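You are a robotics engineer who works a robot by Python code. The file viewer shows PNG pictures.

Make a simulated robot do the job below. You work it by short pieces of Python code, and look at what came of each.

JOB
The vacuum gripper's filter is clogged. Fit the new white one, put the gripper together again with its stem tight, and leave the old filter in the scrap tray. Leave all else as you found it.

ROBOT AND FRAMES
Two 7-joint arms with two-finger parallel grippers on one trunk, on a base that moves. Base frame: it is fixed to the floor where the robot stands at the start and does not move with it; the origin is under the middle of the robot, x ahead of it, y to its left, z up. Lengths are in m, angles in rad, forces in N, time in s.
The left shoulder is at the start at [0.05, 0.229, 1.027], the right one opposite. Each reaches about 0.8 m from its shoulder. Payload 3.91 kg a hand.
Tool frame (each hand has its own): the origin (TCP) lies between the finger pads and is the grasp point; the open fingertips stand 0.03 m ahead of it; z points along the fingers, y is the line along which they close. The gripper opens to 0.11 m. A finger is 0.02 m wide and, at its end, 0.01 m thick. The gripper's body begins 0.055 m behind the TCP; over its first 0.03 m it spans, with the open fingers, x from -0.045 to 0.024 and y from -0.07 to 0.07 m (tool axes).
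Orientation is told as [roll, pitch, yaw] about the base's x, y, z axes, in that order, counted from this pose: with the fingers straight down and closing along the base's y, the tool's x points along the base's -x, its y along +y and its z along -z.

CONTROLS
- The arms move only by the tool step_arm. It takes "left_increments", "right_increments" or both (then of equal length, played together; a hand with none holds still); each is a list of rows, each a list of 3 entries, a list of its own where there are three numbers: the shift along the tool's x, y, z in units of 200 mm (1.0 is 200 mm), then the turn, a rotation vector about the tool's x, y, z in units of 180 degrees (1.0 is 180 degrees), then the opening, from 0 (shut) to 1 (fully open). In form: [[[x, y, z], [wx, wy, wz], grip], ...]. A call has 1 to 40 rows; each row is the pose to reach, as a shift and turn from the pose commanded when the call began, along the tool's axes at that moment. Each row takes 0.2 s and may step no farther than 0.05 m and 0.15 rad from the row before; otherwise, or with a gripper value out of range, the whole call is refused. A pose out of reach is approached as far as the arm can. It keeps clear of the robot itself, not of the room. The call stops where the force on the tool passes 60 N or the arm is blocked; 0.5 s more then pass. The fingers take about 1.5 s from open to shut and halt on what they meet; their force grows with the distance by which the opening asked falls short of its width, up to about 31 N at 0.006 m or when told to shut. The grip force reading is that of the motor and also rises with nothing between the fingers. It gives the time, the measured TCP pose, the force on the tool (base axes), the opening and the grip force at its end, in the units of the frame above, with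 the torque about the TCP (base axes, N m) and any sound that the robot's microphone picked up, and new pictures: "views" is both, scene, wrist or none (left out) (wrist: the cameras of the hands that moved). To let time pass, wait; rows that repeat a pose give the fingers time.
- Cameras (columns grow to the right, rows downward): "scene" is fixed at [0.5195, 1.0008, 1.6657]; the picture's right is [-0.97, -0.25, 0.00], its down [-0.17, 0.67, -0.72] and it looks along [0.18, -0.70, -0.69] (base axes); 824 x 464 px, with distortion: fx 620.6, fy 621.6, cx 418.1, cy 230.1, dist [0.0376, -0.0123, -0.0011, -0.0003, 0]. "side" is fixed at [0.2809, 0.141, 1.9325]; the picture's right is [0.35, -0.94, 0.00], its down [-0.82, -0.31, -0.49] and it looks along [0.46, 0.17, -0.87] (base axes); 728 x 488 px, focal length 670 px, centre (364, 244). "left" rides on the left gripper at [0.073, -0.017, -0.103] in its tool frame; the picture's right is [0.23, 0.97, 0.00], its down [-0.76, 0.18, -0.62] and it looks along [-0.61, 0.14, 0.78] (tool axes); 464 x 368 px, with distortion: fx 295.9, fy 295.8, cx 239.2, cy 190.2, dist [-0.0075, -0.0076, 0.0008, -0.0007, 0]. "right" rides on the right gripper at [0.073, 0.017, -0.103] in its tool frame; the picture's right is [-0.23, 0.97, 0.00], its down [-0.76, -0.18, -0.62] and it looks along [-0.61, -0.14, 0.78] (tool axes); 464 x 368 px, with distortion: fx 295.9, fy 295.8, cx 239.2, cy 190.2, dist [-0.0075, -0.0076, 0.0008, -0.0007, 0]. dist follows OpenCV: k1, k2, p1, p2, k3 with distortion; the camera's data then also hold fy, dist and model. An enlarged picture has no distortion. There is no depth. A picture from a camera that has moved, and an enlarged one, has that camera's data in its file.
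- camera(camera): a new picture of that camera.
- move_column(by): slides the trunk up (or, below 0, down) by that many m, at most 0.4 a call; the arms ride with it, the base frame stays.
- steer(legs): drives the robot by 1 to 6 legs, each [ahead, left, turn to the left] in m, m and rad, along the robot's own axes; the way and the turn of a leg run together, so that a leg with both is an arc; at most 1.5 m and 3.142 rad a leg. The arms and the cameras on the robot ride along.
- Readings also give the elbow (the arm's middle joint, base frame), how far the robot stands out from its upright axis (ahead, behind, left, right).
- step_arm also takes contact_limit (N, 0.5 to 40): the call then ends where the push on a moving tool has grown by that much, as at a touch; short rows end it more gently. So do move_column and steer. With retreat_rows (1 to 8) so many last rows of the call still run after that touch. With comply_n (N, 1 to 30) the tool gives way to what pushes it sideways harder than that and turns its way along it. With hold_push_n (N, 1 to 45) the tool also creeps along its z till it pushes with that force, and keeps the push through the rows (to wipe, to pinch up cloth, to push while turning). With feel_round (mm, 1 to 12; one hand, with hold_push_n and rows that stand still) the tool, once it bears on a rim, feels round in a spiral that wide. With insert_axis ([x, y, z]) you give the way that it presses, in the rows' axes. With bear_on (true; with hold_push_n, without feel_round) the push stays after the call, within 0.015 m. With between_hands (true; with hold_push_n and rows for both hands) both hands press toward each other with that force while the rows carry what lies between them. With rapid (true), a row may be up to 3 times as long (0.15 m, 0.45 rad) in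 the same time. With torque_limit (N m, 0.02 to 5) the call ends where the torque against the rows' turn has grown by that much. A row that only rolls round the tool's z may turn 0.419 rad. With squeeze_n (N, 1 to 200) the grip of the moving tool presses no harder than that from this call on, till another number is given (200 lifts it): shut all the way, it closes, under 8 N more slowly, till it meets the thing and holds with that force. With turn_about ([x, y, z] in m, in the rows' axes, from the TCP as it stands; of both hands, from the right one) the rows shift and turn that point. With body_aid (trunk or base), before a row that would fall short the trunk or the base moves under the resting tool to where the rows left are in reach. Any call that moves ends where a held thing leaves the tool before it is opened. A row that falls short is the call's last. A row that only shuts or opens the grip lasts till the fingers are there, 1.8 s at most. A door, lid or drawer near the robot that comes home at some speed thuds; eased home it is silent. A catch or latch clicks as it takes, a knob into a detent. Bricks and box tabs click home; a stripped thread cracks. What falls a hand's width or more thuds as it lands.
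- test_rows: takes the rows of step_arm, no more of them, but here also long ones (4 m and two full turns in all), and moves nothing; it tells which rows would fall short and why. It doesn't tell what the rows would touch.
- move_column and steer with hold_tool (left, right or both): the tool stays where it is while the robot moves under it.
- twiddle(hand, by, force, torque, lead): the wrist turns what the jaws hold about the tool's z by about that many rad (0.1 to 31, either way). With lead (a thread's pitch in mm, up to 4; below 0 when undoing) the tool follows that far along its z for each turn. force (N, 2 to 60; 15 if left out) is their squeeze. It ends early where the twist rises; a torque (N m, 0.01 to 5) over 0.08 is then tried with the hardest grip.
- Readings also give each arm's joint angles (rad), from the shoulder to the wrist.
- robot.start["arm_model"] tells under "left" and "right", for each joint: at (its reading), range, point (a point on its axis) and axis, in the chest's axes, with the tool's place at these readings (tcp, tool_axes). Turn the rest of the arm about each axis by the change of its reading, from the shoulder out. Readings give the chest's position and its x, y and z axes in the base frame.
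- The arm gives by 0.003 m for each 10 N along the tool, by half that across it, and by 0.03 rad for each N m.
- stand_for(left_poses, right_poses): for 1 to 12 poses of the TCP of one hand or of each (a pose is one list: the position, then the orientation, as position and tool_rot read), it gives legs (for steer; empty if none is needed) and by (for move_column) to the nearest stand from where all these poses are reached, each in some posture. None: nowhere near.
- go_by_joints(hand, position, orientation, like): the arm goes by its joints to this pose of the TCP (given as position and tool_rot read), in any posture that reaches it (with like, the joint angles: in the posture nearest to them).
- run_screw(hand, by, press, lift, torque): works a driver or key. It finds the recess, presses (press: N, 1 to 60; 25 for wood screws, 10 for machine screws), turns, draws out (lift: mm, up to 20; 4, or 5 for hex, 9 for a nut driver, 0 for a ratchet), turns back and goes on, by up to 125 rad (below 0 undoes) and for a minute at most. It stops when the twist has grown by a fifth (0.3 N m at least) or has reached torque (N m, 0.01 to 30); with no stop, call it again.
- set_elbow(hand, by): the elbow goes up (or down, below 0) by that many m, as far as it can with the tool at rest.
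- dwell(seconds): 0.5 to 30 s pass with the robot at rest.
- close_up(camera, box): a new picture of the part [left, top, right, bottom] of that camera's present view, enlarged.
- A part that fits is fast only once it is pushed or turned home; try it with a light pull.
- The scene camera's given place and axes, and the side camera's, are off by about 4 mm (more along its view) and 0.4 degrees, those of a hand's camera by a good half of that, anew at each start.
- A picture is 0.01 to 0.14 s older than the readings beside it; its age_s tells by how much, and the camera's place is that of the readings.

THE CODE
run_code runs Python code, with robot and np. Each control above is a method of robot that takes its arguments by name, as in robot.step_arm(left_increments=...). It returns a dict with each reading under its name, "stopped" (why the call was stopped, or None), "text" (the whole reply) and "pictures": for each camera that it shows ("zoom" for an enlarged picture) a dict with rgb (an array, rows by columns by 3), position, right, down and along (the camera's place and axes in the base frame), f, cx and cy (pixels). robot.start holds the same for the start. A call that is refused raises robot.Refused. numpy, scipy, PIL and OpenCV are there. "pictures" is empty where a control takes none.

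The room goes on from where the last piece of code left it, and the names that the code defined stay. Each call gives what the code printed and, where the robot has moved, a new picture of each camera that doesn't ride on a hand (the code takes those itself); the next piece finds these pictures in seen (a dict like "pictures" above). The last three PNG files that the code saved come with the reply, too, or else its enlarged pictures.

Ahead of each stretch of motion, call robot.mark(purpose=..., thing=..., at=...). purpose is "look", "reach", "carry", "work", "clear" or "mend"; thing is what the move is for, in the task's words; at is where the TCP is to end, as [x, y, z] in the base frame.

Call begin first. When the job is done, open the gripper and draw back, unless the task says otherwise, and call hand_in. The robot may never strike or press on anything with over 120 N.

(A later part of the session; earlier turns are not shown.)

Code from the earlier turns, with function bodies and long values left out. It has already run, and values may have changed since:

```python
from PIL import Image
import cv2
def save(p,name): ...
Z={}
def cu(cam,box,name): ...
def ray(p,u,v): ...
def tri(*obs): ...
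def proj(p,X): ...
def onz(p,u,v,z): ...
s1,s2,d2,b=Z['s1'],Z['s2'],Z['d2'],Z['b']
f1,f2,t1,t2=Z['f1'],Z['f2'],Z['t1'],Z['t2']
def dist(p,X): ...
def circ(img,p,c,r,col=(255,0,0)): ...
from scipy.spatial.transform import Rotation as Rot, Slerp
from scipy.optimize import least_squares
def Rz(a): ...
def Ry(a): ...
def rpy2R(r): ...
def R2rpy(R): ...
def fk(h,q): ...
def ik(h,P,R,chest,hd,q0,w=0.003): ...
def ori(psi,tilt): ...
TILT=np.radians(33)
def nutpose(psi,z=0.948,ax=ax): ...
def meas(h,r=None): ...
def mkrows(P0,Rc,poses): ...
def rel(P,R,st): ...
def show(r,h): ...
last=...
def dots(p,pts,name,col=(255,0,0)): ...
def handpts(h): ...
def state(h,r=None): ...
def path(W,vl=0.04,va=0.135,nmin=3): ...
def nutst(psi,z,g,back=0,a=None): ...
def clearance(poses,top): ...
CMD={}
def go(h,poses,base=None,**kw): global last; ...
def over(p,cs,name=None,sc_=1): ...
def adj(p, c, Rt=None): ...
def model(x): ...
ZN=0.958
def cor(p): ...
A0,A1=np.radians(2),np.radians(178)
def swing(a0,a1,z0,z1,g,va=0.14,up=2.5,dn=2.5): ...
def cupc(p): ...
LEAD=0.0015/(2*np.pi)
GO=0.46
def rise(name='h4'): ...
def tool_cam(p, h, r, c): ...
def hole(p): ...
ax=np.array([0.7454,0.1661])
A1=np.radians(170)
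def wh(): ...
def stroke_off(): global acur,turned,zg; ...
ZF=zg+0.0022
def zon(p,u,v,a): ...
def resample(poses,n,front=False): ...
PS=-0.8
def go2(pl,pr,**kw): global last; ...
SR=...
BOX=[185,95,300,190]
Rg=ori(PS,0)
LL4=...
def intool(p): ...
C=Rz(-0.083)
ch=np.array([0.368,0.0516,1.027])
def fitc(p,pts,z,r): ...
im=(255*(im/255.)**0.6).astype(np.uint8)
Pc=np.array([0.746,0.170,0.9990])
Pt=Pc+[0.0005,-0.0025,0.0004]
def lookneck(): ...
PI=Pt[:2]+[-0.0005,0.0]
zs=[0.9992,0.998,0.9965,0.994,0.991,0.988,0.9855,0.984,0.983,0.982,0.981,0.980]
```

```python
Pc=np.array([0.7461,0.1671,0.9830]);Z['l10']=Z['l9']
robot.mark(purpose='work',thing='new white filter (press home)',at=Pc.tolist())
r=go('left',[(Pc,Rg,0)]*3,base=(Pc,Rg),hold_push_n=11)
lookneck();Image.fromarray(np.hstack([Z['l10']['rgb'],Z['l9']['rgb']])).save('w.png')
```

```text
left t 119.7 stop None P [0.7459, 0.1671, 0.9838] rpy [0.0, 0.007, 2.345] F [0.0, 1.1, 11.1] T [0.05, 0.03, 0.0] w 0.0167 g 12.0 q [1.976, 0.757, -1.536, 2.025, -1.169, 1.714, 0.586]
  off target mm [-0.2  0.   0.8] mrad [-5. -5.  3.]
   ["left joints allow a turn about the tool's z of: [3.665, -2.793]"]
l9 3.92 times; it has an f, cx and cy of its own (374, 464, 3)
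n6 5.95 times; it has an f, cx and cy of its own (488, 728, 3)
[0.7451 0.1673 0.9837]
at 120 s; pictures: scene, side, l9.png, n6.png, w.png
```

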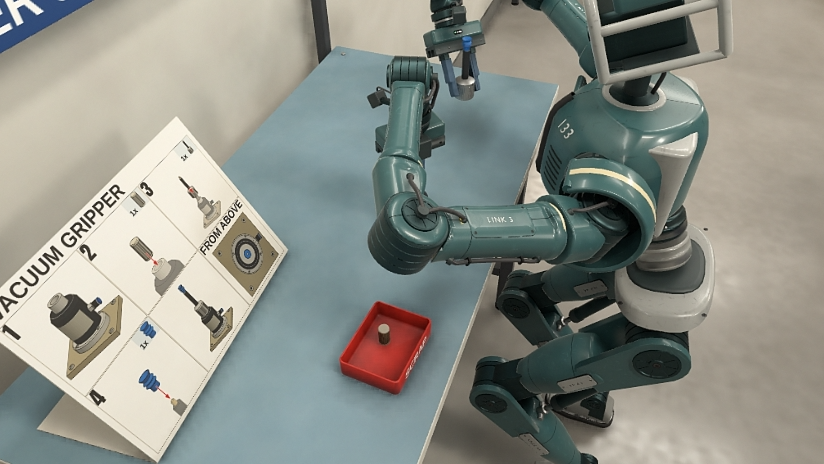

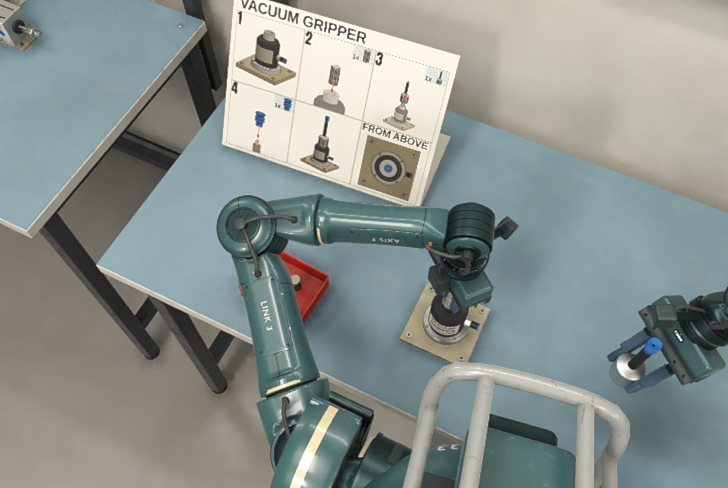

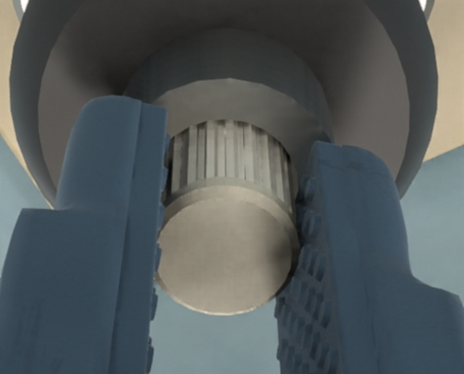

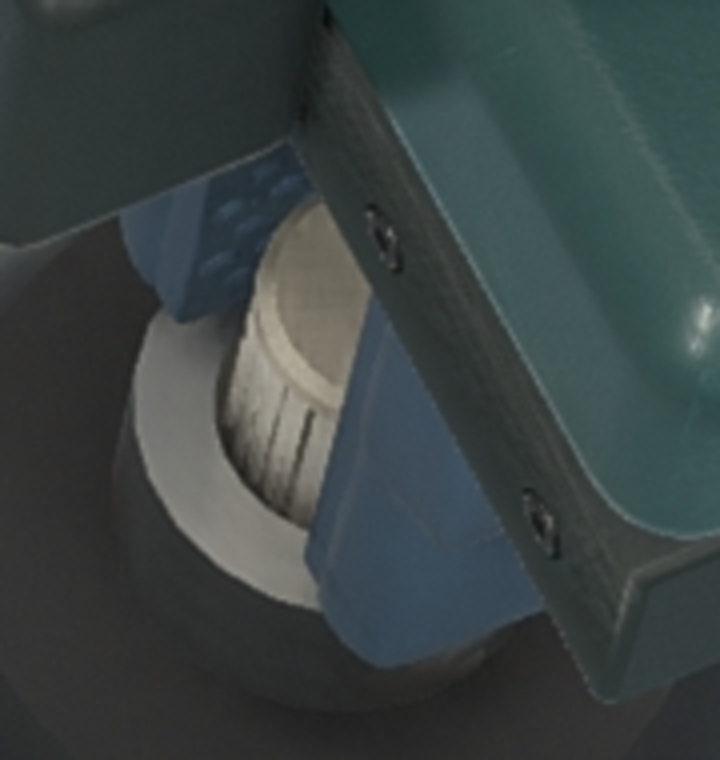

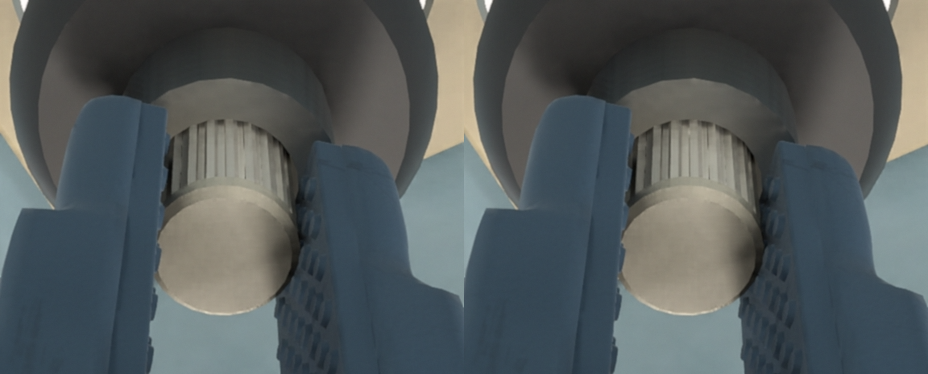

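```python
P,R=meas('left');base=(P-[0,0,0.003],R)
robot.mark(purpose='clear',thing='new white filter',at=[0.82,0.48,0.975])
r=go('left',[(P,R,0.3)]*2,base=base)
if last['left_width']>0.027:
    WL=[np.r_[P,PS,0,0.3],np.r_[P+[0,0,0.028],PS,0,0.45],np.r_[0.79,0.33,1.025,-0.72,0.07,0.8],np.r_[0.82,0.48,0.975,-0.6,0.15,1.0]]
    pl=path(WL,vl=0.033)
    WR=[SR,np.r_[0.745,0.04,1.03,np.radians(145),TILT,0],nutst(np.radians(160),ZF+0.045,0,a=ax-[0.0005,0])]
    pr=path(WR,vl=0.023)
    n=max(len(pr),len(pl));print(len(pl),len(pr),np.array([p[0] for p in pl[:4]]));pr=resample(pr,n);pl=resample(pl,n)
    robot.mark(purpose='carry',thing="vacuum gripper's stem (back over the neck)",at=pr[-1][0].tolist())
    r=go2(pl,pr)
    if r:
        SR=WR[-1];wh()
        p=cu('scene',[375,145,450,225],'n7');p=cu('side',[415,262,500,344],'n8')
        Image.fromarray(cv2.resize(np.hstack([Z['n1']['rgb'][0:340,290:520],Z['n7']['rgb'][0:340,290:520]]),None,fx=2,fy=2,interpolation=cv2.INTER_CUBIC)).save('n7.png')
        Image.fromarray(cv2.resize(np.hstack([Z['n2']['rgb'][0:320,230:460],Z['n8']['rgb'][0:320,230:460]]),None,fx=2,fy=2,interpolation=cv2.INTER_CUBIC)).save('n8.png')
```

```text
left t 120.3 stop None P [0.7457, 0.1652, 0.9816] rpy [-0.005, -0.001, 2.342] F [0.8, 0.3, -0.2] T [-0.01, -0.02, 0.01] w 0.0327 g 0.0 q [1.974, 0.754, -1.539, 2.026, -1.169, 1.716, 0.59]
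  off target mm [-0.2 -1.9 -2.2] mrad [ 9.  2. -3.]
   ["left joints allow a turn about the tool's z of: [3.665, -2.793]"]
13 14 [[0.7459 0.1671 0.9967]
 [0.7485 0.1762 1.0158]
 [0.7573 0.207  1.0198]
 [0.766  0.238  1.022 ]]
every row is in reach
left t 123.6 stop None P [0.8191, 0.479, 0.9728] rpy [-0.001, 0.143, 2.535] F [0.2, -0.1, -0.2] T [0.04, 0.01, 0.0] w 0.1097 g 0.2 q [1.868, 1.407, -1.477, 1.651, -1.45, 1.812, -0.248]
  off target mm [-0.9 -1.  -2.2] mrad [ 5.  5. -6.]
right t 123.6 stop None P [0.7523, 0.1647, 1.0243] rpy [0.001, 0.571, -0.347] F [-0.2, 0.3, -1.1] T [0.0, -0.01, 0.01] w 0.039 g 31.2 q [1.866, -0.225, -1.449, 0.885, -0.792, 1.84, -1.58]
  off target mm [-1.3  1.8  0.5] mrad [-1. -5.  2.]
  cup in hand camera [152.9 155.7] [485, 87, 223, 75]
n7 5.77 times; it has an f, cx and cy of its own (460, 824, 3)
n8 5.95 times; it has an f, cx and cy of its own (488, 728, 3)
at 124 s; pictures: scene, side, n7.png, n8.png
```

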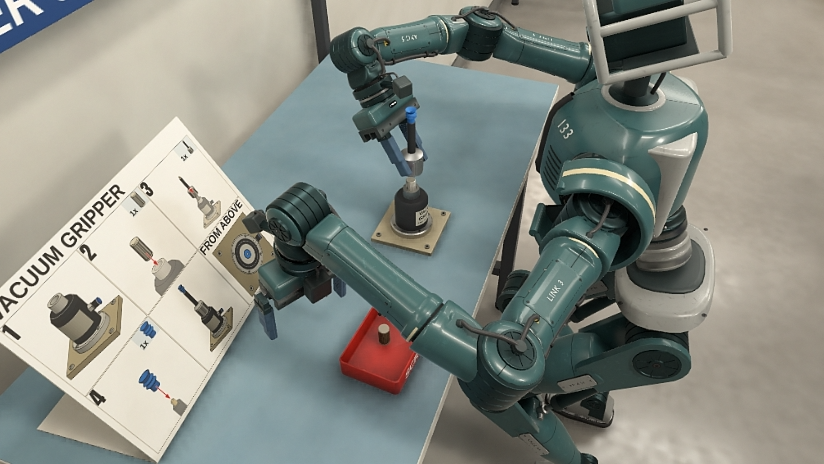

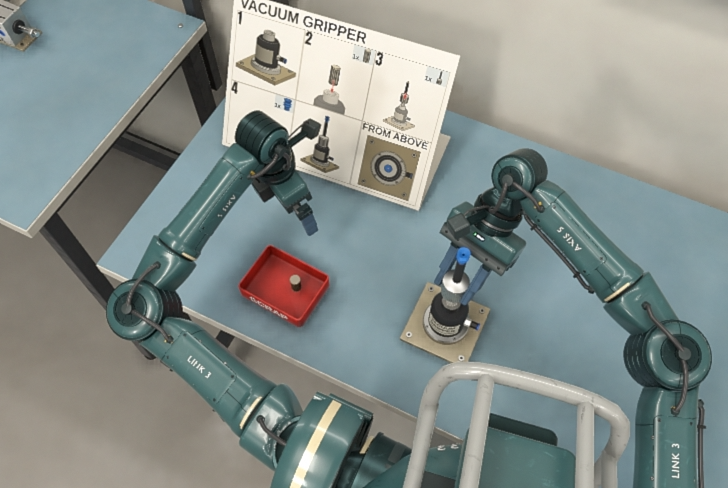

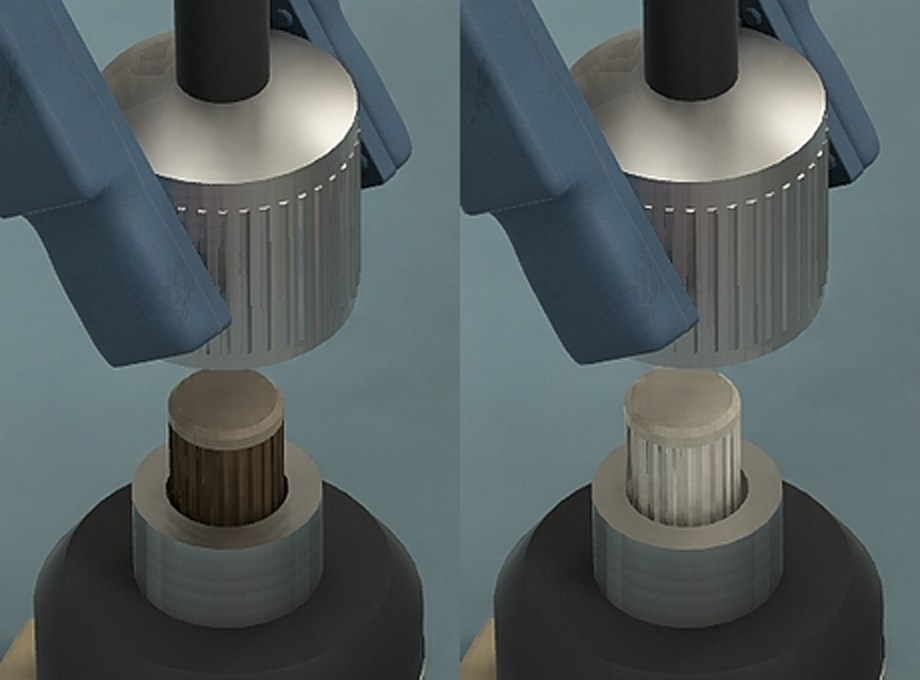

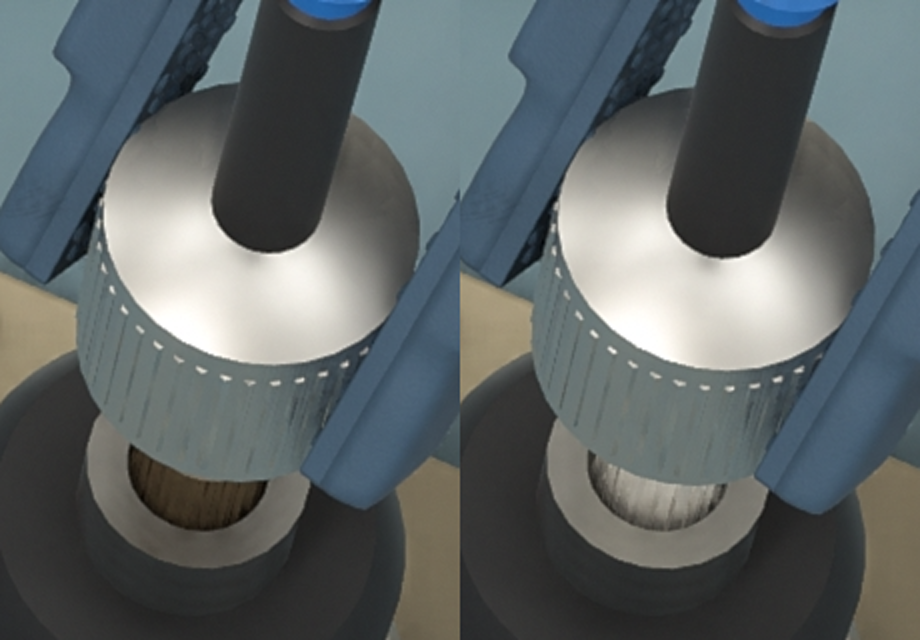

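```python
W=[SR,nutst(A1,ZF+0.009,0,a=ax+[0.0004,-0.0002])]
poses=path(W,vl=0.01)
robot.mark(purpose='carry',thing="vacuum gripper's stem (onto the neck)",at=poses[-1][0].tolist())
r=go('right',poses,contact_limit=6);SR=W[-1]
def match(ref,cur,c,hw,guess,sr=14):
    T=ref['rgb'][c[1]-hw[1]:c[1]+hw[1],c[0]-hw[0]:c[0]+hw[0]].astype(np.float32)
    g=np.round(np.array(c)+guess).astype(int);pad=80;I=np.pad(cur['rgb'],((pad,pad),(pad,pad),(0,0)),mode='edge').astype(np.float32)
    I=I[g[1]+pad-hw[1]-sr:g[1]+pad+hw[1]+sr,g[0]+pad-hw[0]-sr:g[0]+pad+hw[0]+sr]
    M=cv2.matchTemplate(I,T,cv2.TM_CCOEFF_NORMED);y,x=np.unravel_index(M.argmax(),M.shape)
    sub=lambda a,b,c_:0.5*(a-c_)/(a-2*b+c_)
    dx=sub(*M[y,x-1:x+2]) if 0<x<2*sr else 0;dy=sub(*M[y-1:y+2,x]) if 0<y<2*sr else 0
    return g-np.array(c)+[x-sr+dx,y-sr+dy],M.max()
def stempose(dz):
    a=robot.close_up(camera='scene',box=[375,125,450,205])['pictures']['zoom'];b_=robot.close_up(camera='side',box=[415,258,500,340])['pictures']['zoom']
    save(a,'h4.png');save(b_,'h5.png');out=[]
    for z,ca,ha,cb,hb in[(1.055,(400,78),(14,10),(377,78),(20,20)),(0.978,(403,294),(28,16),(341,218),(34,24))]:
        X0=np.r_[ax,z];obs=[]
        for ref,cur,c,h in((s2,a,ca,ha),(d2,b_,cb,hb)):
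            p=cor(ref);d,q=match(ref,cur,c,h,proj(p,X0+[0,0,dz])-proj(p,X0));obs.append((p,*(proj(p,X0)+d)));print('   shift',d.round(1),round(float(q),2),end='')
        Xn,e=tri(*obs);out.append(Xn-X0);print(' -> mm',((Xn-X0)*1000).round(2),e)
    print('  lean mrad (top toward x,y)',((out[0]-out[1])[:2]/0.077*1000).round(0));return out
o=stempose(0.0156)
```

```text
right t 125.6 stop None P [0.7535, 0.1669, 0.9882] rpy [0.003, 0.573, -0.165] F [-0.3, 0.2, 0.2] T [0.01, -0.03, 0.0] w 0.039 g 31.9 q [1.803, -0.29, -1.48, 0.822, -0.853, 1.899, -1.778]
  off target mm [-1.4  2.6  0.4] mrad [ 2. -3.  8.]
   ["right joints allow a turn about the tool's z of: [3.84, -1.222]"]
   shift [  0.2 -46.7] 0.89   shift [  5.6 -30.4] 0.96 -> mm [-0.44  0.58 16.86] [0.0001, 0.0001]
   shift [  0.2 -41.1] 0.95   shift [  4. -26.] 0.99 -> mm [-0.48  0.71 16.59] [0.0001, 0.0001]
  lean mrad (top toward x,y) [ 1. -2.]
at 126 s; pictures: scene, side, h4.png, h5.png
```

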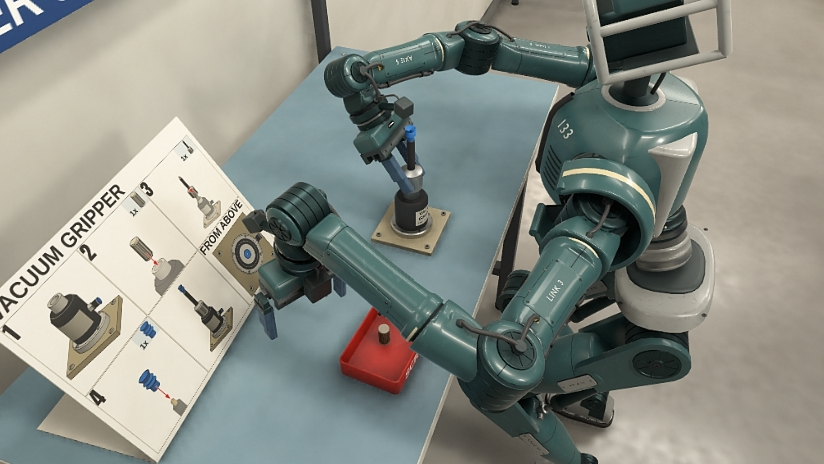

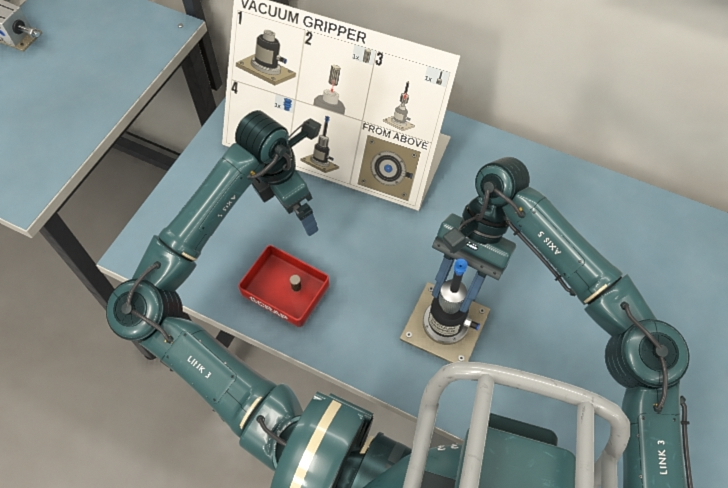

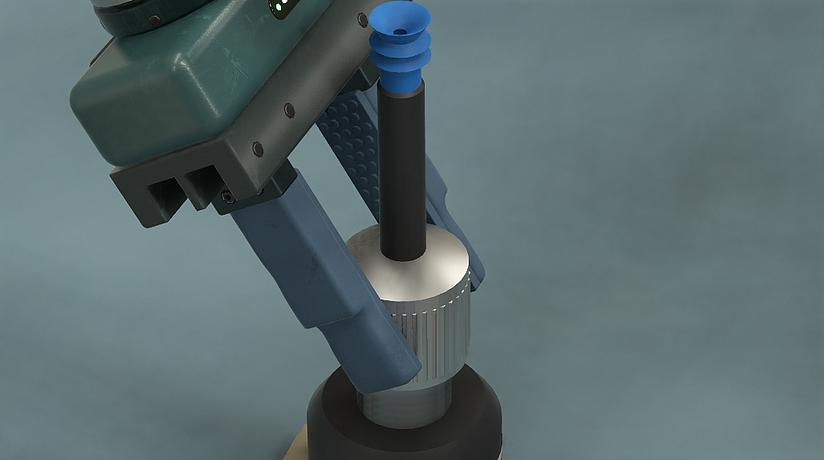

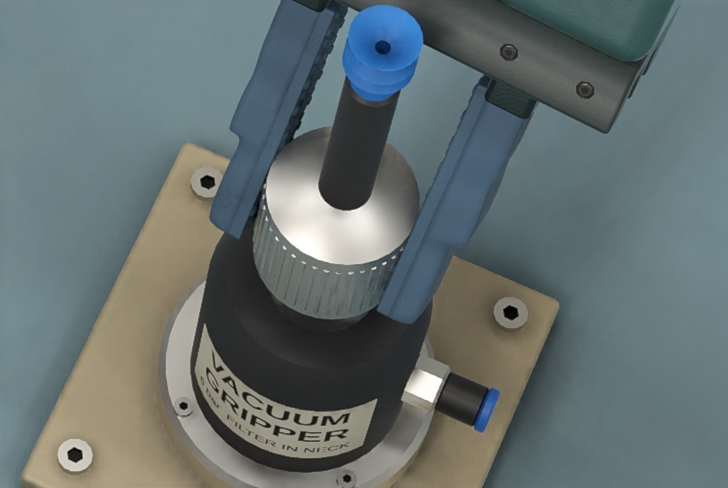

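```python
CMD['right']=nutpose(A1,ZN+0.0166,ax+[-0.0004,0.0006])
poses=[(*nutpose(A1,ZN+d,ax),0) for d in(0.015,0.013,0.011,0.009,0.0075,0.006,0.005,0.004,0.003,0.002)]
robot.mark(purpose='carry',thing="vacuum gripper's stem (onto the neck)",at=nutpose(A1,ZN+0.0045,ax)[0].tolist())
r=go('right',poses,contact_limit=5);o=stempose(0.006)
```

```text
right t 128.4 stop stopped in row 10 (right hand): the force on the tool changed by as much as was asked; the commanded pose now lies on the row's line, as far along as the tool got P [0.7546, 0.1658, 0.9774] rpy [0.002, 0.573, -0.167] F [0.4, -0.4, 0.2] T [0.02, -0.08, -0.02] w 0.039 g 31.0 q [1.794, -0.279, -1.517, 0.846, -0.841, 1.868, -1.791]
  off target mm [0.1 1.3 3.1] mrad [ 1. -3.  6.]
   ["right joints allow a turn about the tool's z of: [4.014, -1.222]", "stopped in row 10 (right hand): the force on the tool changed by as much as was asked; the commanded pose now lies on the row's line, as far along as the tool got"]
   shift [ -0.1 -12.9] 0.95   shift [ 2.2 -8.2] 0.97 -> mm [-0.04 -0.01  4.61] [0.0001, 0.0001]
   shift [ -0.4 -11.5] 0.95   shift [ 2.  -7.2] 0.99 -> mm [ 0.05 -0.01  4.49] [0.0001, 0.0001]
  lean mrad (top toward x,y) [-1.  0.]
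at 128 s; pictures: scene, side, h4.png, h5.png
```

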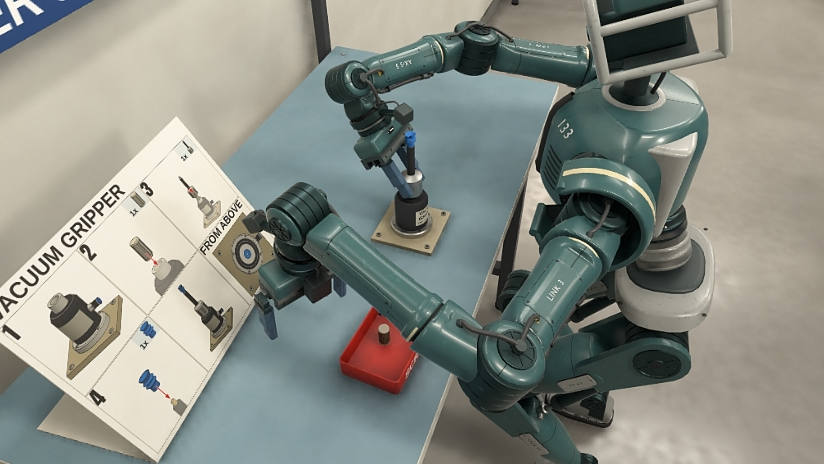

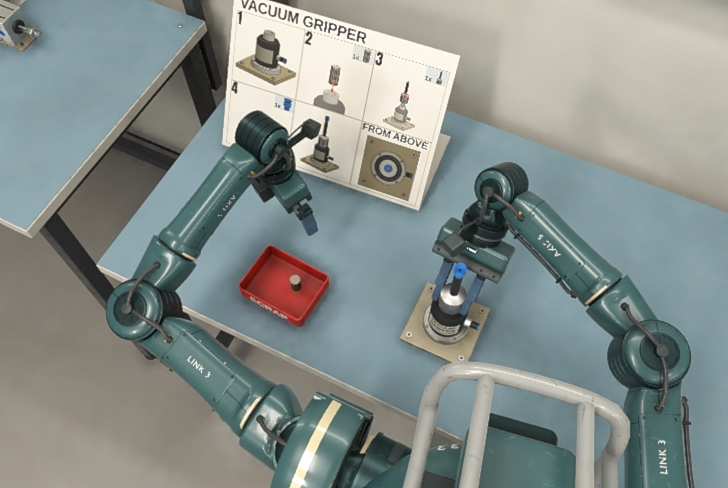

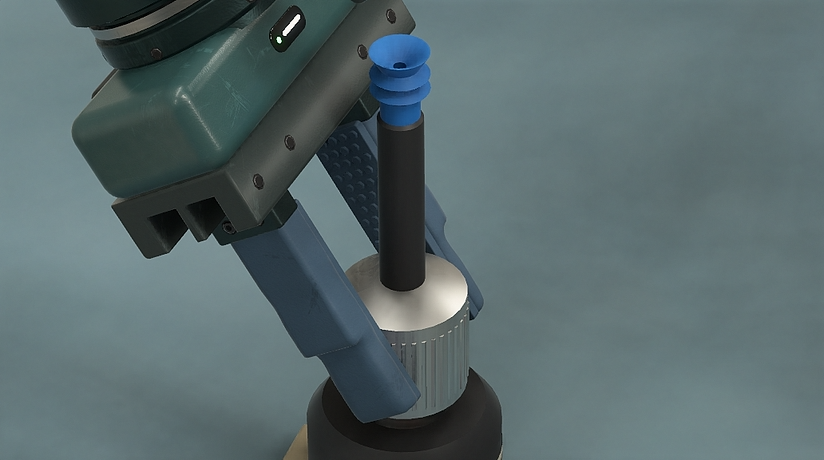

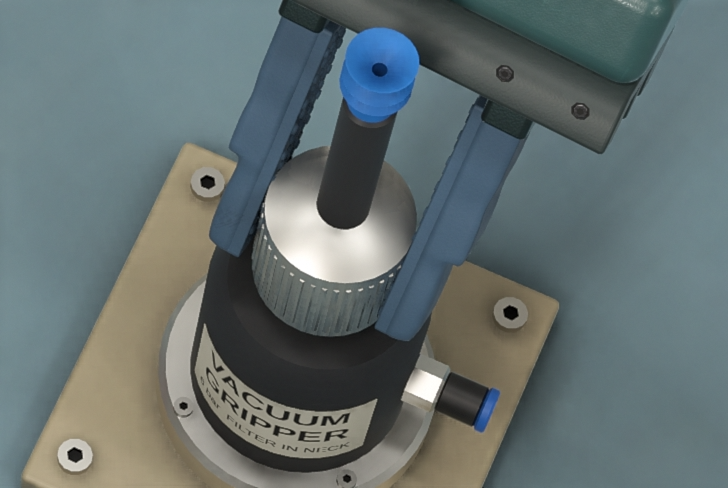

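```python
CMD['right']=nutpose(A1+0.005,ZN+0.0044,ax)
poses=swing(A1,A0,ZN+0.0034,ZN+0.0028,0,va=0.135,up=4)
robot.mark(purpose='work',thing="vacuum gripper's stem (screw on)",at=poses[-1][0].tolist())
r=go('right',poses,torque_limit=0.35);o=stempose(0.004);wh()
```

```text
right t 133.8 stop None P [0.7364, 0.1667, 0.9768] rpy [-0.001, 0.584, -3.102] F [3.4, 2.8, 4.4] T [-0.08, -0.25, 0.03] w 0.039 g 31.6 q [2.576, -0.26, -1.934, 1.721, -1.206, 1.007, 1.712]
  off target mm [0.3 0.9 1.7] mrad [ 1. -8.  5.]
   ["right joints allow a turn about the tool's z of: [1.047, -4.712]"]
   shift [ -0.3 -11. ] 0.97   shift [ 2.  -7.2] 0.98 -> mm [ 0.03 -0.01  3.92] [0.0, 0.0]
   shift [ 0.2 -9.9] 0.85   shift [16.  7.] 0.55 -> mm [ 0.51 -4.6  -0.24] [0.0008, 0.0008]
  lean mrad (top toward x,y) [-6. 60.]
  cup in hand camera [150.8 148.3] [488, 77, 213, 73]
at 134 s; pictures: scene, side, h4.png, h5.png
```

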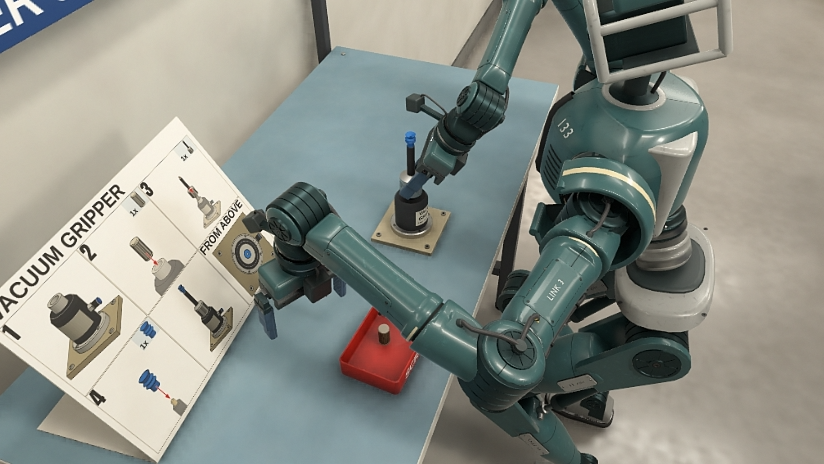

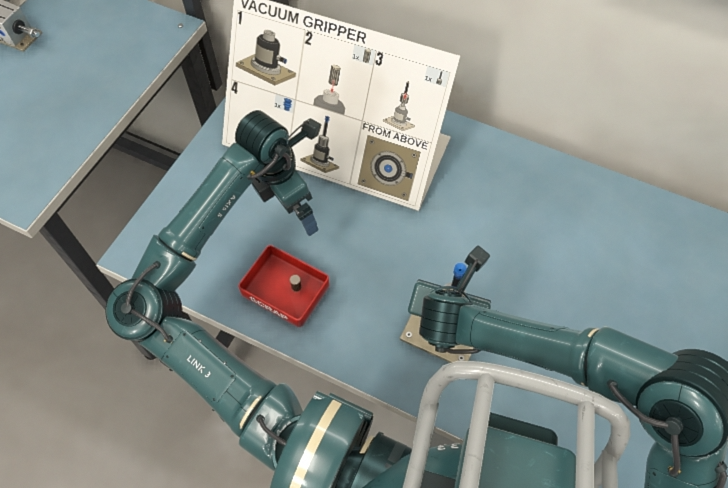

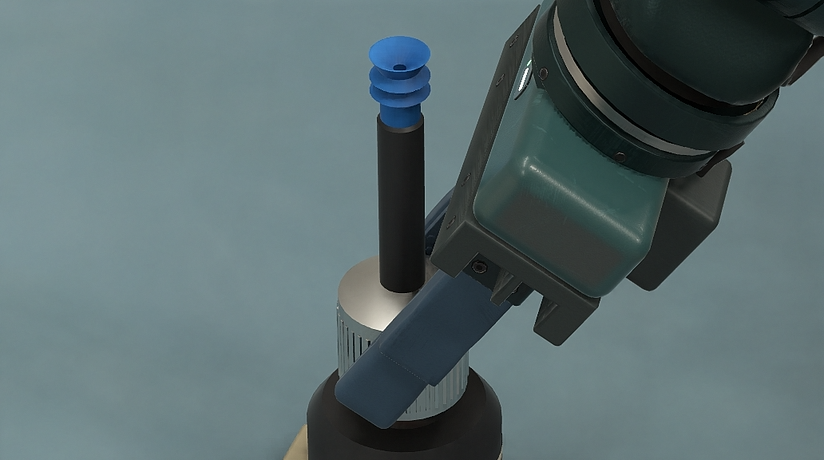

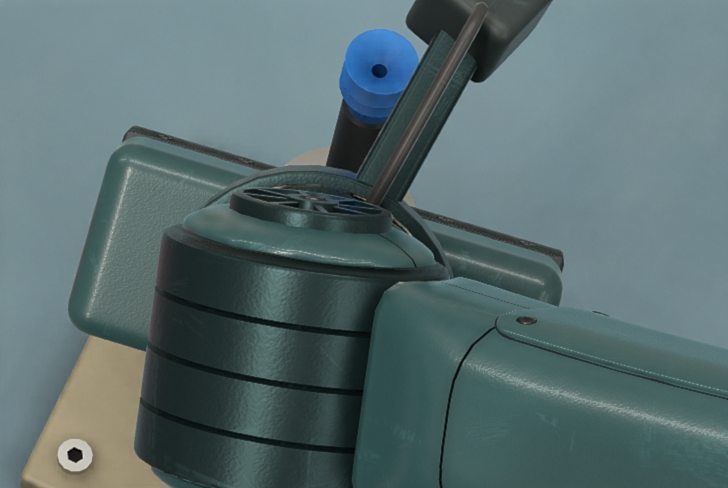

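```python
CMD['right']=(CMD['right'][0]+[-0.0002,-0.0002,0],CMD['right'][1]);acur=A0;left_h=0.0038
def stroke_on(tl=0.35,a_end=None):
    global left_h,acur
    a_end=A0 if a_end is None else a_end
    z=ZN+left_h
    robot.mark(purpose='work',thing="vacuum gripper's stem (screw on)",at=nutpose(a_end,z,ax)[0].tolist())
    back=swing(acur,A1,z,z,GO,va=0.145)
    r=go('right',[(*CMD['right'],GO)]+back+[(*back[-1][:2],0)]);acur=A1
    if r['stopped'] or abs(r['right_width']-0.039)>0.002 or np.linalg.norm(r['right_ft_force'])>9: return 'odd'
    r=go('right',swing(A1,a_end,z,z-(A1-a_end)*LEAD-0.0002,0,va=0.145),torque_limit=tl);acur=a_end;c=wh()
    v=rise()
    if r['stopped']: return 'stopped'
    left_h-=(A1-a_end)*LEAD;print('expected mm',left_h*1000)
    return 'ok' if abs(v-left_h)<0.0004 and np.linalg.norm(r['right_ft_force'])<9 and np.linalg.norm(r['right_ft_torque'])<0.55 and abs(c[1]-153)<14 else 'odd'
for i in range(4):
    s=stroke_on();print(s)
    if s!='ok':break
```

```text
right t 140.3 stop None P [0.7543, 0.1652, 0.9764] rpy [0.003, 0.574, -0.176] F [2.1, 0.6, -0.4] T [-0.03, -0.04, -0.02] w 0.039 g 31.3 q [1.756, -0.278, -1.45, 0.85, -0.909, 1.89, -1.761]
  off target mm [-0.2  0.7  0.3] mrad [ 2. -2. -3.]
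   ["right joints allow a turn about the tool's z of: [4.363, -1.222]"]
right t 145.0 stop None P [0.7366, 0.1662, 0.9755] rpy [0.002, 0.576, -3.108] F [1.4, 0.0, 2.8] T [0.01, 0.04, 0.03] w 0.039 g 31.0 q [2.58, -0.264, -1.939, 1.716, -1.189, 1.005, 1.705]
  off target mm [0.5 0.4 0.3] mrad [-2. -0. -2.]
   ["right joints allow a turn about the tool's z of: [0.873, -4.712]"]
  cup in hand camera [152.5 150.1] [474, 80, 215, 76]
  rise mm 3.13
expected mm 3.1
ok
right t 150.9 stop None P [0.7537, 0.1648, 0.9763] rpy [0.002, 0.579, -0.173] F [-0.1, 0.0, 0.1] T [0.03, 0.01, 0.05] w 0.0386 g 31.1 q [1.754, -0.279, -1.452, 0.85, -0.908, 1.89, -1.763]
  off target mm [-0.8  0.3  0.9] mrad [2. 3. 0.]
   ["right joints allow a turn about the tool's z of: [4.363, -1.222]"]
right t 155.9 stop None P [0.7358, 0.1673, 0.9755] rpy [0.002, 0.582, -3.107] F [2.3, 1.2, 3.3] T [-0.06, 0.13, 0.08] w 0.0386 g 30.5 q [2.571, -0.262, -1.932, 1.717, -1.206, 1.016, 1.717]
  off target mm [-0.3  1.5  1. ] mrad [-1. -6. -1.]
   ["right joints allow a turn about the tool's z of: [1.047, -4.712]"]
  cup in hand camera [153.7 150. ] [483, 80, 214, 77]
  rise mm 2.4
expected mm 2.4
ok
right t 162.5 stop None P [0.7535, 0.1665, 0.9755] rpy [-0.003, 0.576, -0.174] F [-0.7, 0.2, -0.2] T [-0.02, 0.0, -0.05] w 0.0397 g 30.9 q [1.752, -0.281, -1.452, 0.848, -0.909, 1.892, -1.763]
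  off target mm [-1.   2.   0.8] mrad [-2.  0.  2.]
   ["right joints allow a turn about the tool's z of: [4.363, -1.222]"]
right t 167.2 stop None P [0.7371, 0.1666, 0.9741] rpy [-0.002, 0.582, -3.107] F [2.4, 0.9, 3.4] T [0.0, 0.09, 0.06] w 0.0397 g 30.8 q [2.574, -0.264, -1.939, 1.719, -1.201, 1.002, 1.712]
  off target mm [1.  0.8 0.3] mrad [ 2. -6.  1.]
   ["right joints allow a turn about the tool's z of: [0.873, -4.712]"]
  cup in hand camera [152.3 153. ] [484, 83, 218, 76]
  rise mm 1.72
expected mm 1.6999999999999997
ok
right t 173.7 stop None P [0.7552, 0.1652, 0.9754] rpy [0.008, 0.575, -0.168] F [0.3, -3.5, 0.5] T [0.04, 0.04, -0.05] w 0.0387 g 31.1 q [1.749, -0.279, -1.447, 0.848, -0.918, 1.89, -1.766]
  off target mm [0.7 0.7 1.4] mrad [ 6. -2.  2.]
   ["right joints allow a turn about the tool's z of: [4.363, -1.222]"]
right t 178.4 stop None P [0.7357, 0.166, 0.9748] rpy [0.002, 0.582, -3.105] F [0.0, 1.8, 3.5] T [-0.21, -0.04, 0.04] w 0.0387 g 30.7 q [2.571, -0.264, -1.936, 1.721, -1.208, 1.009, 1.719]
  off target mm [-0.4  0.2  1.7] mrad [-1. -6.  1.]
   ["right joints allow a turn about the tool's z of: [1.047, -4.712]"]
  cup in hand camera [154.3 146. ] [483, 77, 210, 79]
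  rise mm 1.03
expected mm 0.9999999999999996
ok
at 178 s; pictures: scene, side, h4.png
```

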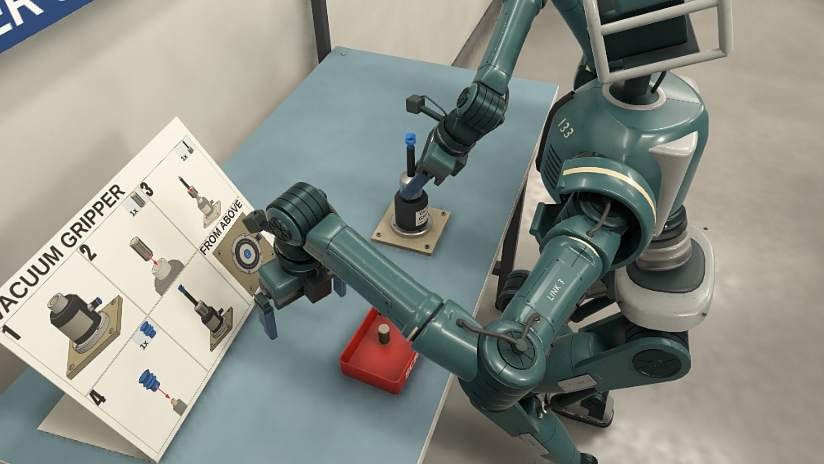

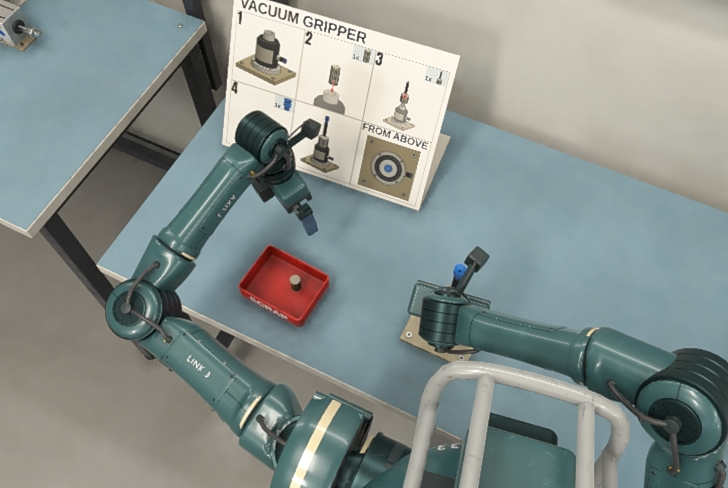

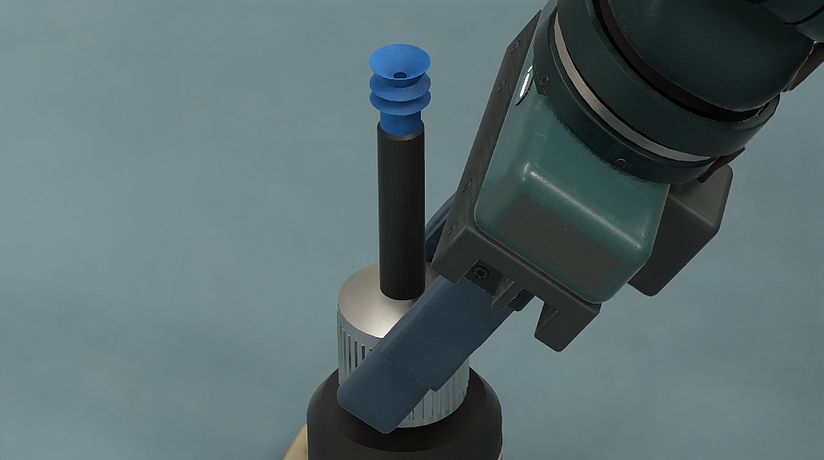

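```python
CMD['right']=(CMD['right'][0]+[0,0,0.0005],Rot.from_rotvec([0.002,-0.001,0]).as_matrix()@CMD['right'][1])
s=stroke_on();print(s)
if s=='ok':
    AS=np.radians(145);z=ZN+left_h
    robot.mark(purpose='work',thing="vacuum gripper's stem (tighten)",at=nutpose(np.radians(65),ZN,ax)[0].tolist())
    back=swing(acur,AS,z,z,GO,va=0.145)
    r=go('right',[(*CMD['right'],GO)]+back+[(*back[-1][:2],0)]);wh()
    if r['stopped'] is None:
        angs=AS-np.cumsum([0.05,0.1,0.13,0.13,0.13,0.12,0.1,0.08,0.06]+[0.04]*22)
        r=go('right',[(*nutpose(a,z-(AS-a)*LEAD,ax),0) for a in angs],torque_limit=0.4);print(np.degrees(state('right')[3]));rise();wh()
```

```text
right t 185.4 stop None P [0.7543, 0.1649, 0.9729] rpy [0.002, 0.579, -0.173] F [-0.6, 0.7, 0.3] T [-0.01, 0.0, 0.01] w 0.0388 g 31.1 q [1.747, -0.278, -1.452, 0.853, -0.911, 1.887, -1.763]
  off target mm [-0.2  0.4 -0.4] mrad [2. 3. 0.]
   ["right joints allow a turn about the tool's z of: [4.363, -1.222]"]
right t 190.2 stop None P [0.7374, 0.1662, 0.974] rpy [0.001, 0.577, -3.107] F [2.4, -0.6, 1.4] T [-0.01, 0.01, 0.04] w 0.0388 g 31.0 q [2.566, -0.267, -1.939, 1.717, -1.204, 1.005, 1.717]
  off target mm [1.3 0.4 1.6] mrad [-1. -1. -1.]
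   ["right joints allow a turn about the tool's z of: [0.873, -4.712]"]
  cup in hand camera [152.  156.4] [502, 86, 223, 74]
  rise mm 0.29
expected mm 0.2999999999999996
ok
right t 195.6 stop None P [0.7529, 0.1621, 0.9714] rpy [0.0, 0.58, -0.609] F [0.1, -0.3, 1.5] T [-0.01, -0.03, -0.01] w 0.0386 g 31.0 q [1.742, -0.079, -1.463, 1.161, -0.885, 1.585, -1.312]
  off target mm [-0.1  1.3 -1.2] mrad [2. 3. 2.]
   ["right joints allow a turn about the tool's z of: [4.887, -1.745]"]
  cup in hand camera [150.4 150.6] [515, 80, 217, 72]
right t 201.9 stop stopped in row 22 (right hand): the torque grew by the amount asked; the commanded pose is now the measured one P [0.7423, 0.1596, 0.9719] rpy [0.0, 0.581, -1.941] F [0.6, 0.3, 0.4] T [-0.01, -0.03, -0.26] w 0.0386 g 31.0 q [2.154, 0.143, -1.796, 1.833, -1.243, 0.768, 0.379]
  off target mm [ 3.7 -0.2 -0.2] mrad [  4.  -3. 450.]
   ["right joints allow a turn about the tool's z of: [4.014, -3.316]", 'stopped in row 22 (right hand): the torque grew by the amount asked; the commanded pose is now the measured one']
68.78889196510723
  rise mm -0.03
  cup in hand camera [150.7 152.7] [494, 82, 220, 73]
at 202 s; pictures: scene, side, h4.png
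```

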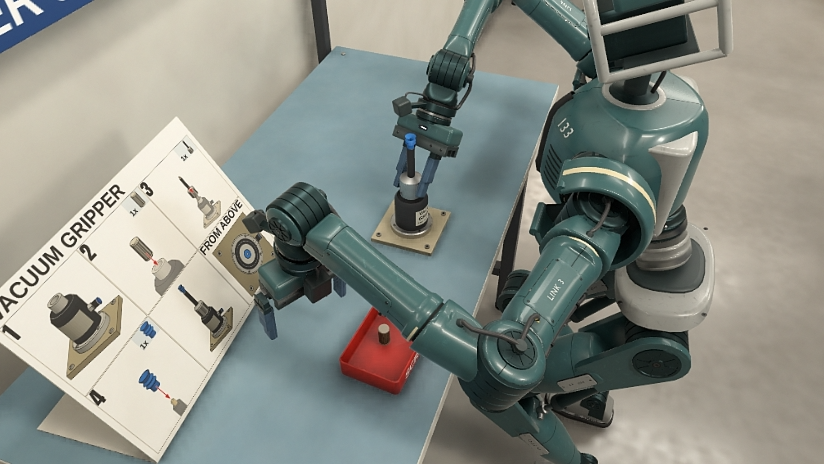

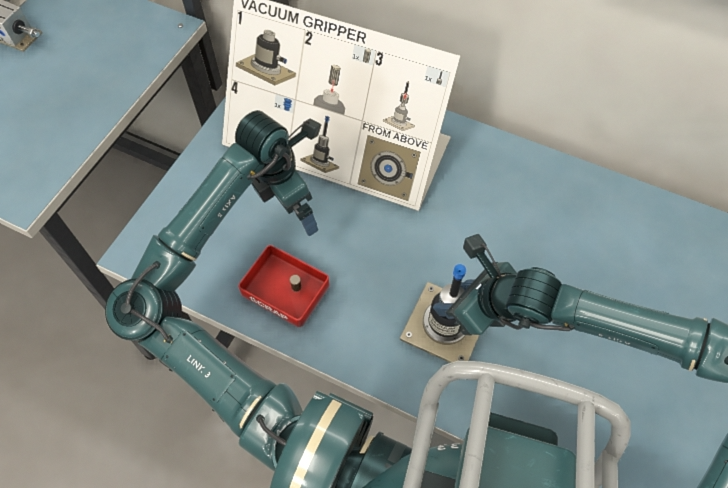

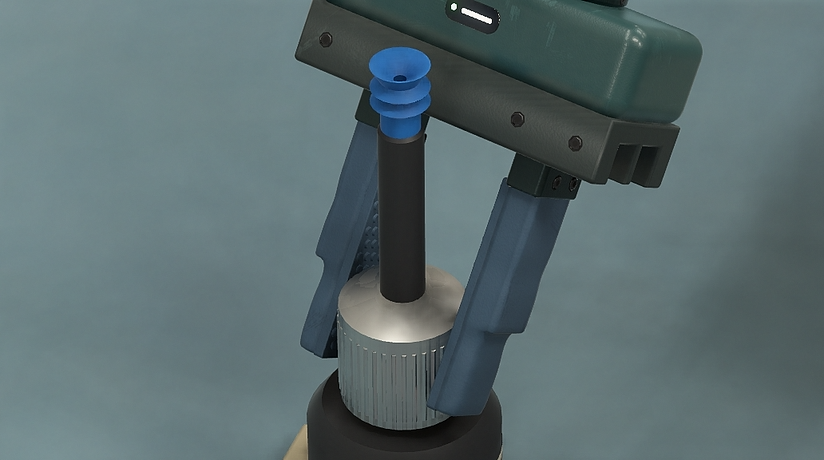

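```python
a=state('right')[3];CMD['right']=nutpose(a,ZN,ax)
robot.mark(purpose='work',thing="vacuum gripper's stem (tighten)",at=nutpose(a-0.06,ZN,ax)[0].tolist())
for i,da in enumerate([0.03,0.02,0.02,0.02]):
    a-=da
    r=go('right',[(*nutpose(a+da/2,ZN,ax),0),(*nutpose(a,ZN,ax),0)]);print('cmd',np.degrees(a),'is',np.degrees(state('right')[3]))
    if r['right_ft_torque'][2]>0.5:break
rise()
```

```text
right t 202.6 stop None P [0.7422, 0.1597, 0.9719] rpy [0.0, 0.581, -1.946] F [1.8, -0.1, 1.2] T [0.04, 0.06, 0.37] w 0.0386 g 31.4 q [2.157, 0.141, -1.798, 1.834, -1.246, 0.768, 0.391]
  off target mm [ 0.4  2.1 -0.4] mrad [ 5. -2. 25.]
   ["right joints allow a turn about the tool's z of: [4.014, -3.491]"]
cmd 67.07001857971476 is 68.50241306754181
right t 203.1 stop None P [0.7421, 0.1599, 0.9719] rpy [0.003, 0.582, -1.958] F [1.7, -0.5, 0.3] T [0.02, 0.03, 0.54] w 0.0386 g 30.7 q [2.164, 0.14, -1.803, 1.838, -1.251, 0.763, 0.41]
  off target mm [ 0.5  2.3 -0.4] mrad [ 5. -5. 31.]
   ["right joints allow a turn about the tool's z of: [3.84, -3.491]"]
cmd 65.9241029894531 is 67.72037777353825
  rise mm -0.03
at 203 s; pictures: scene, side, h4.png
```

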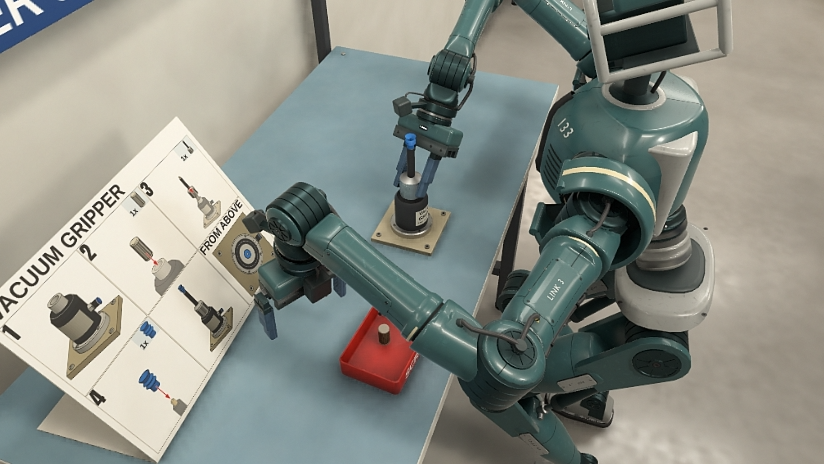

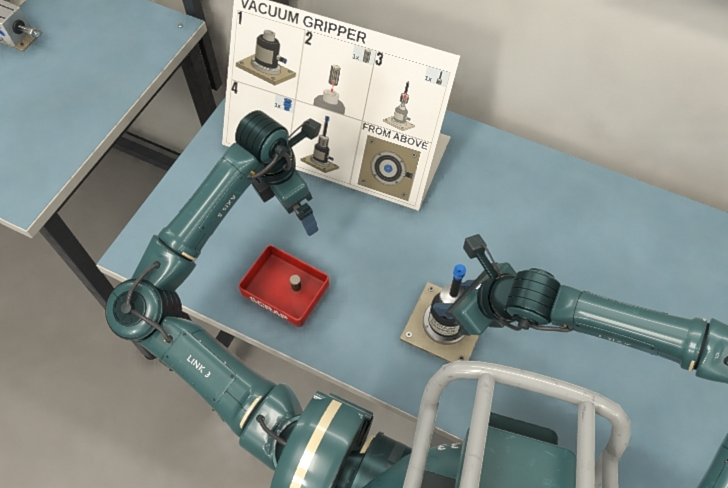

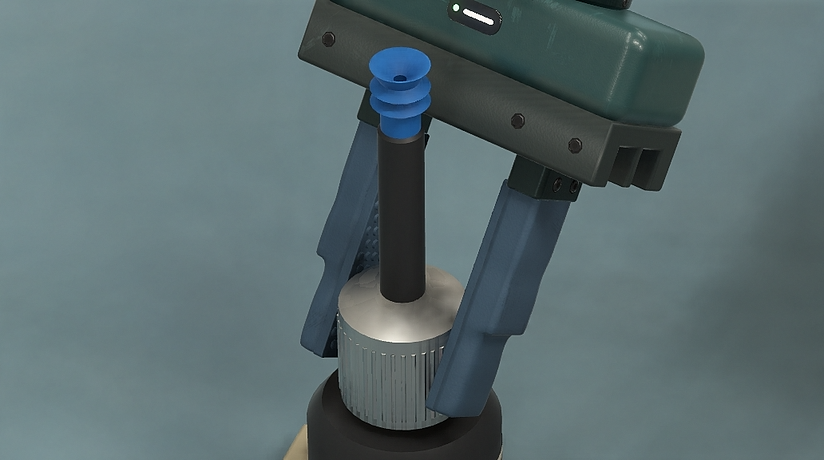

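```python
W=[nutst(a,ZN,0.55),nutst(a,ZN+0.012,0.8,0.03),np.r_[0.695,0.03,1.04,a,0.45,1.0],np.r_[0.69,-0.06,1.08,a,0.3,1.0]]
poses=[(*CMD['right'],0.55)]+path(W,vl=0.03)
print(np.array(clearance(poses,1.06)))
t=robot.test_rows(right_increments=mkrows(*CMD['right'],poses))['text'];print(t)
if t.startswith('every'):
    robot.mark(purpose='clear',thing="vacuum gripper's stem",at=poses[-1][0].tolist())
    r=go('right',poses);rise();o=stempose(0)
    p=cu('scene',[360,125,465,260],'e1');Image.fromarray(np.hstack([s1['rgb'][:,130:590],p['rgb'][:,130:590]])).save('e1.png')
    p=cu('side',[225,235,345,335],'e2');Image.fromarray(np.hstack([t1['rgb'][:,120:590],p['rgb'][:,120:590]])).save('e2.png')
```

```text
[0.01  0.02  0.037 0.052 0.072 0.092 0.113 0.133 0.155 0.177 0.193 0.201]
every row is in reach
right t 206.3 stop None P [0.692, -0.0603, 1.0805] rpy [0.004, 0.306, -1.972] F [0.0, -0.6, 0.6] T [0.01, -0.01, 0.02] w 0.1072 g 0.1 q [2.375, 0.723, -1.663, 2.007, -0.859, 1.407, 0.061]
  off target mm [ 2.  -0.3  0.5] mrad [ 4. -6. 18.]
   ["right joints allow a turn about the tool's z of: [3.316, -3.316]"]
  rise mm 0.04
   shift [ 0. -0.] 0.99   shift [-0.1  0. ] 0.99 -> mm [-0.02  0.01  0.06] [0.0, 0.0]
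   shift [0.1 0. ] 1.0   shift [0. 0.] 1.0 -> mm [-0.02 -0.01  0.06] [0.0, 0.0]
  lean mrad (top toward x,y) [-0.  0.]
e1 3.42 times; it has an f, cx and cy of its own (460, 824, 3)
e2 4.88 times; it has an f, cx and cy of its own (488, 728, 3)
at 206 s; pictures: scene, side, h5.png, e1.png, e2.png
```

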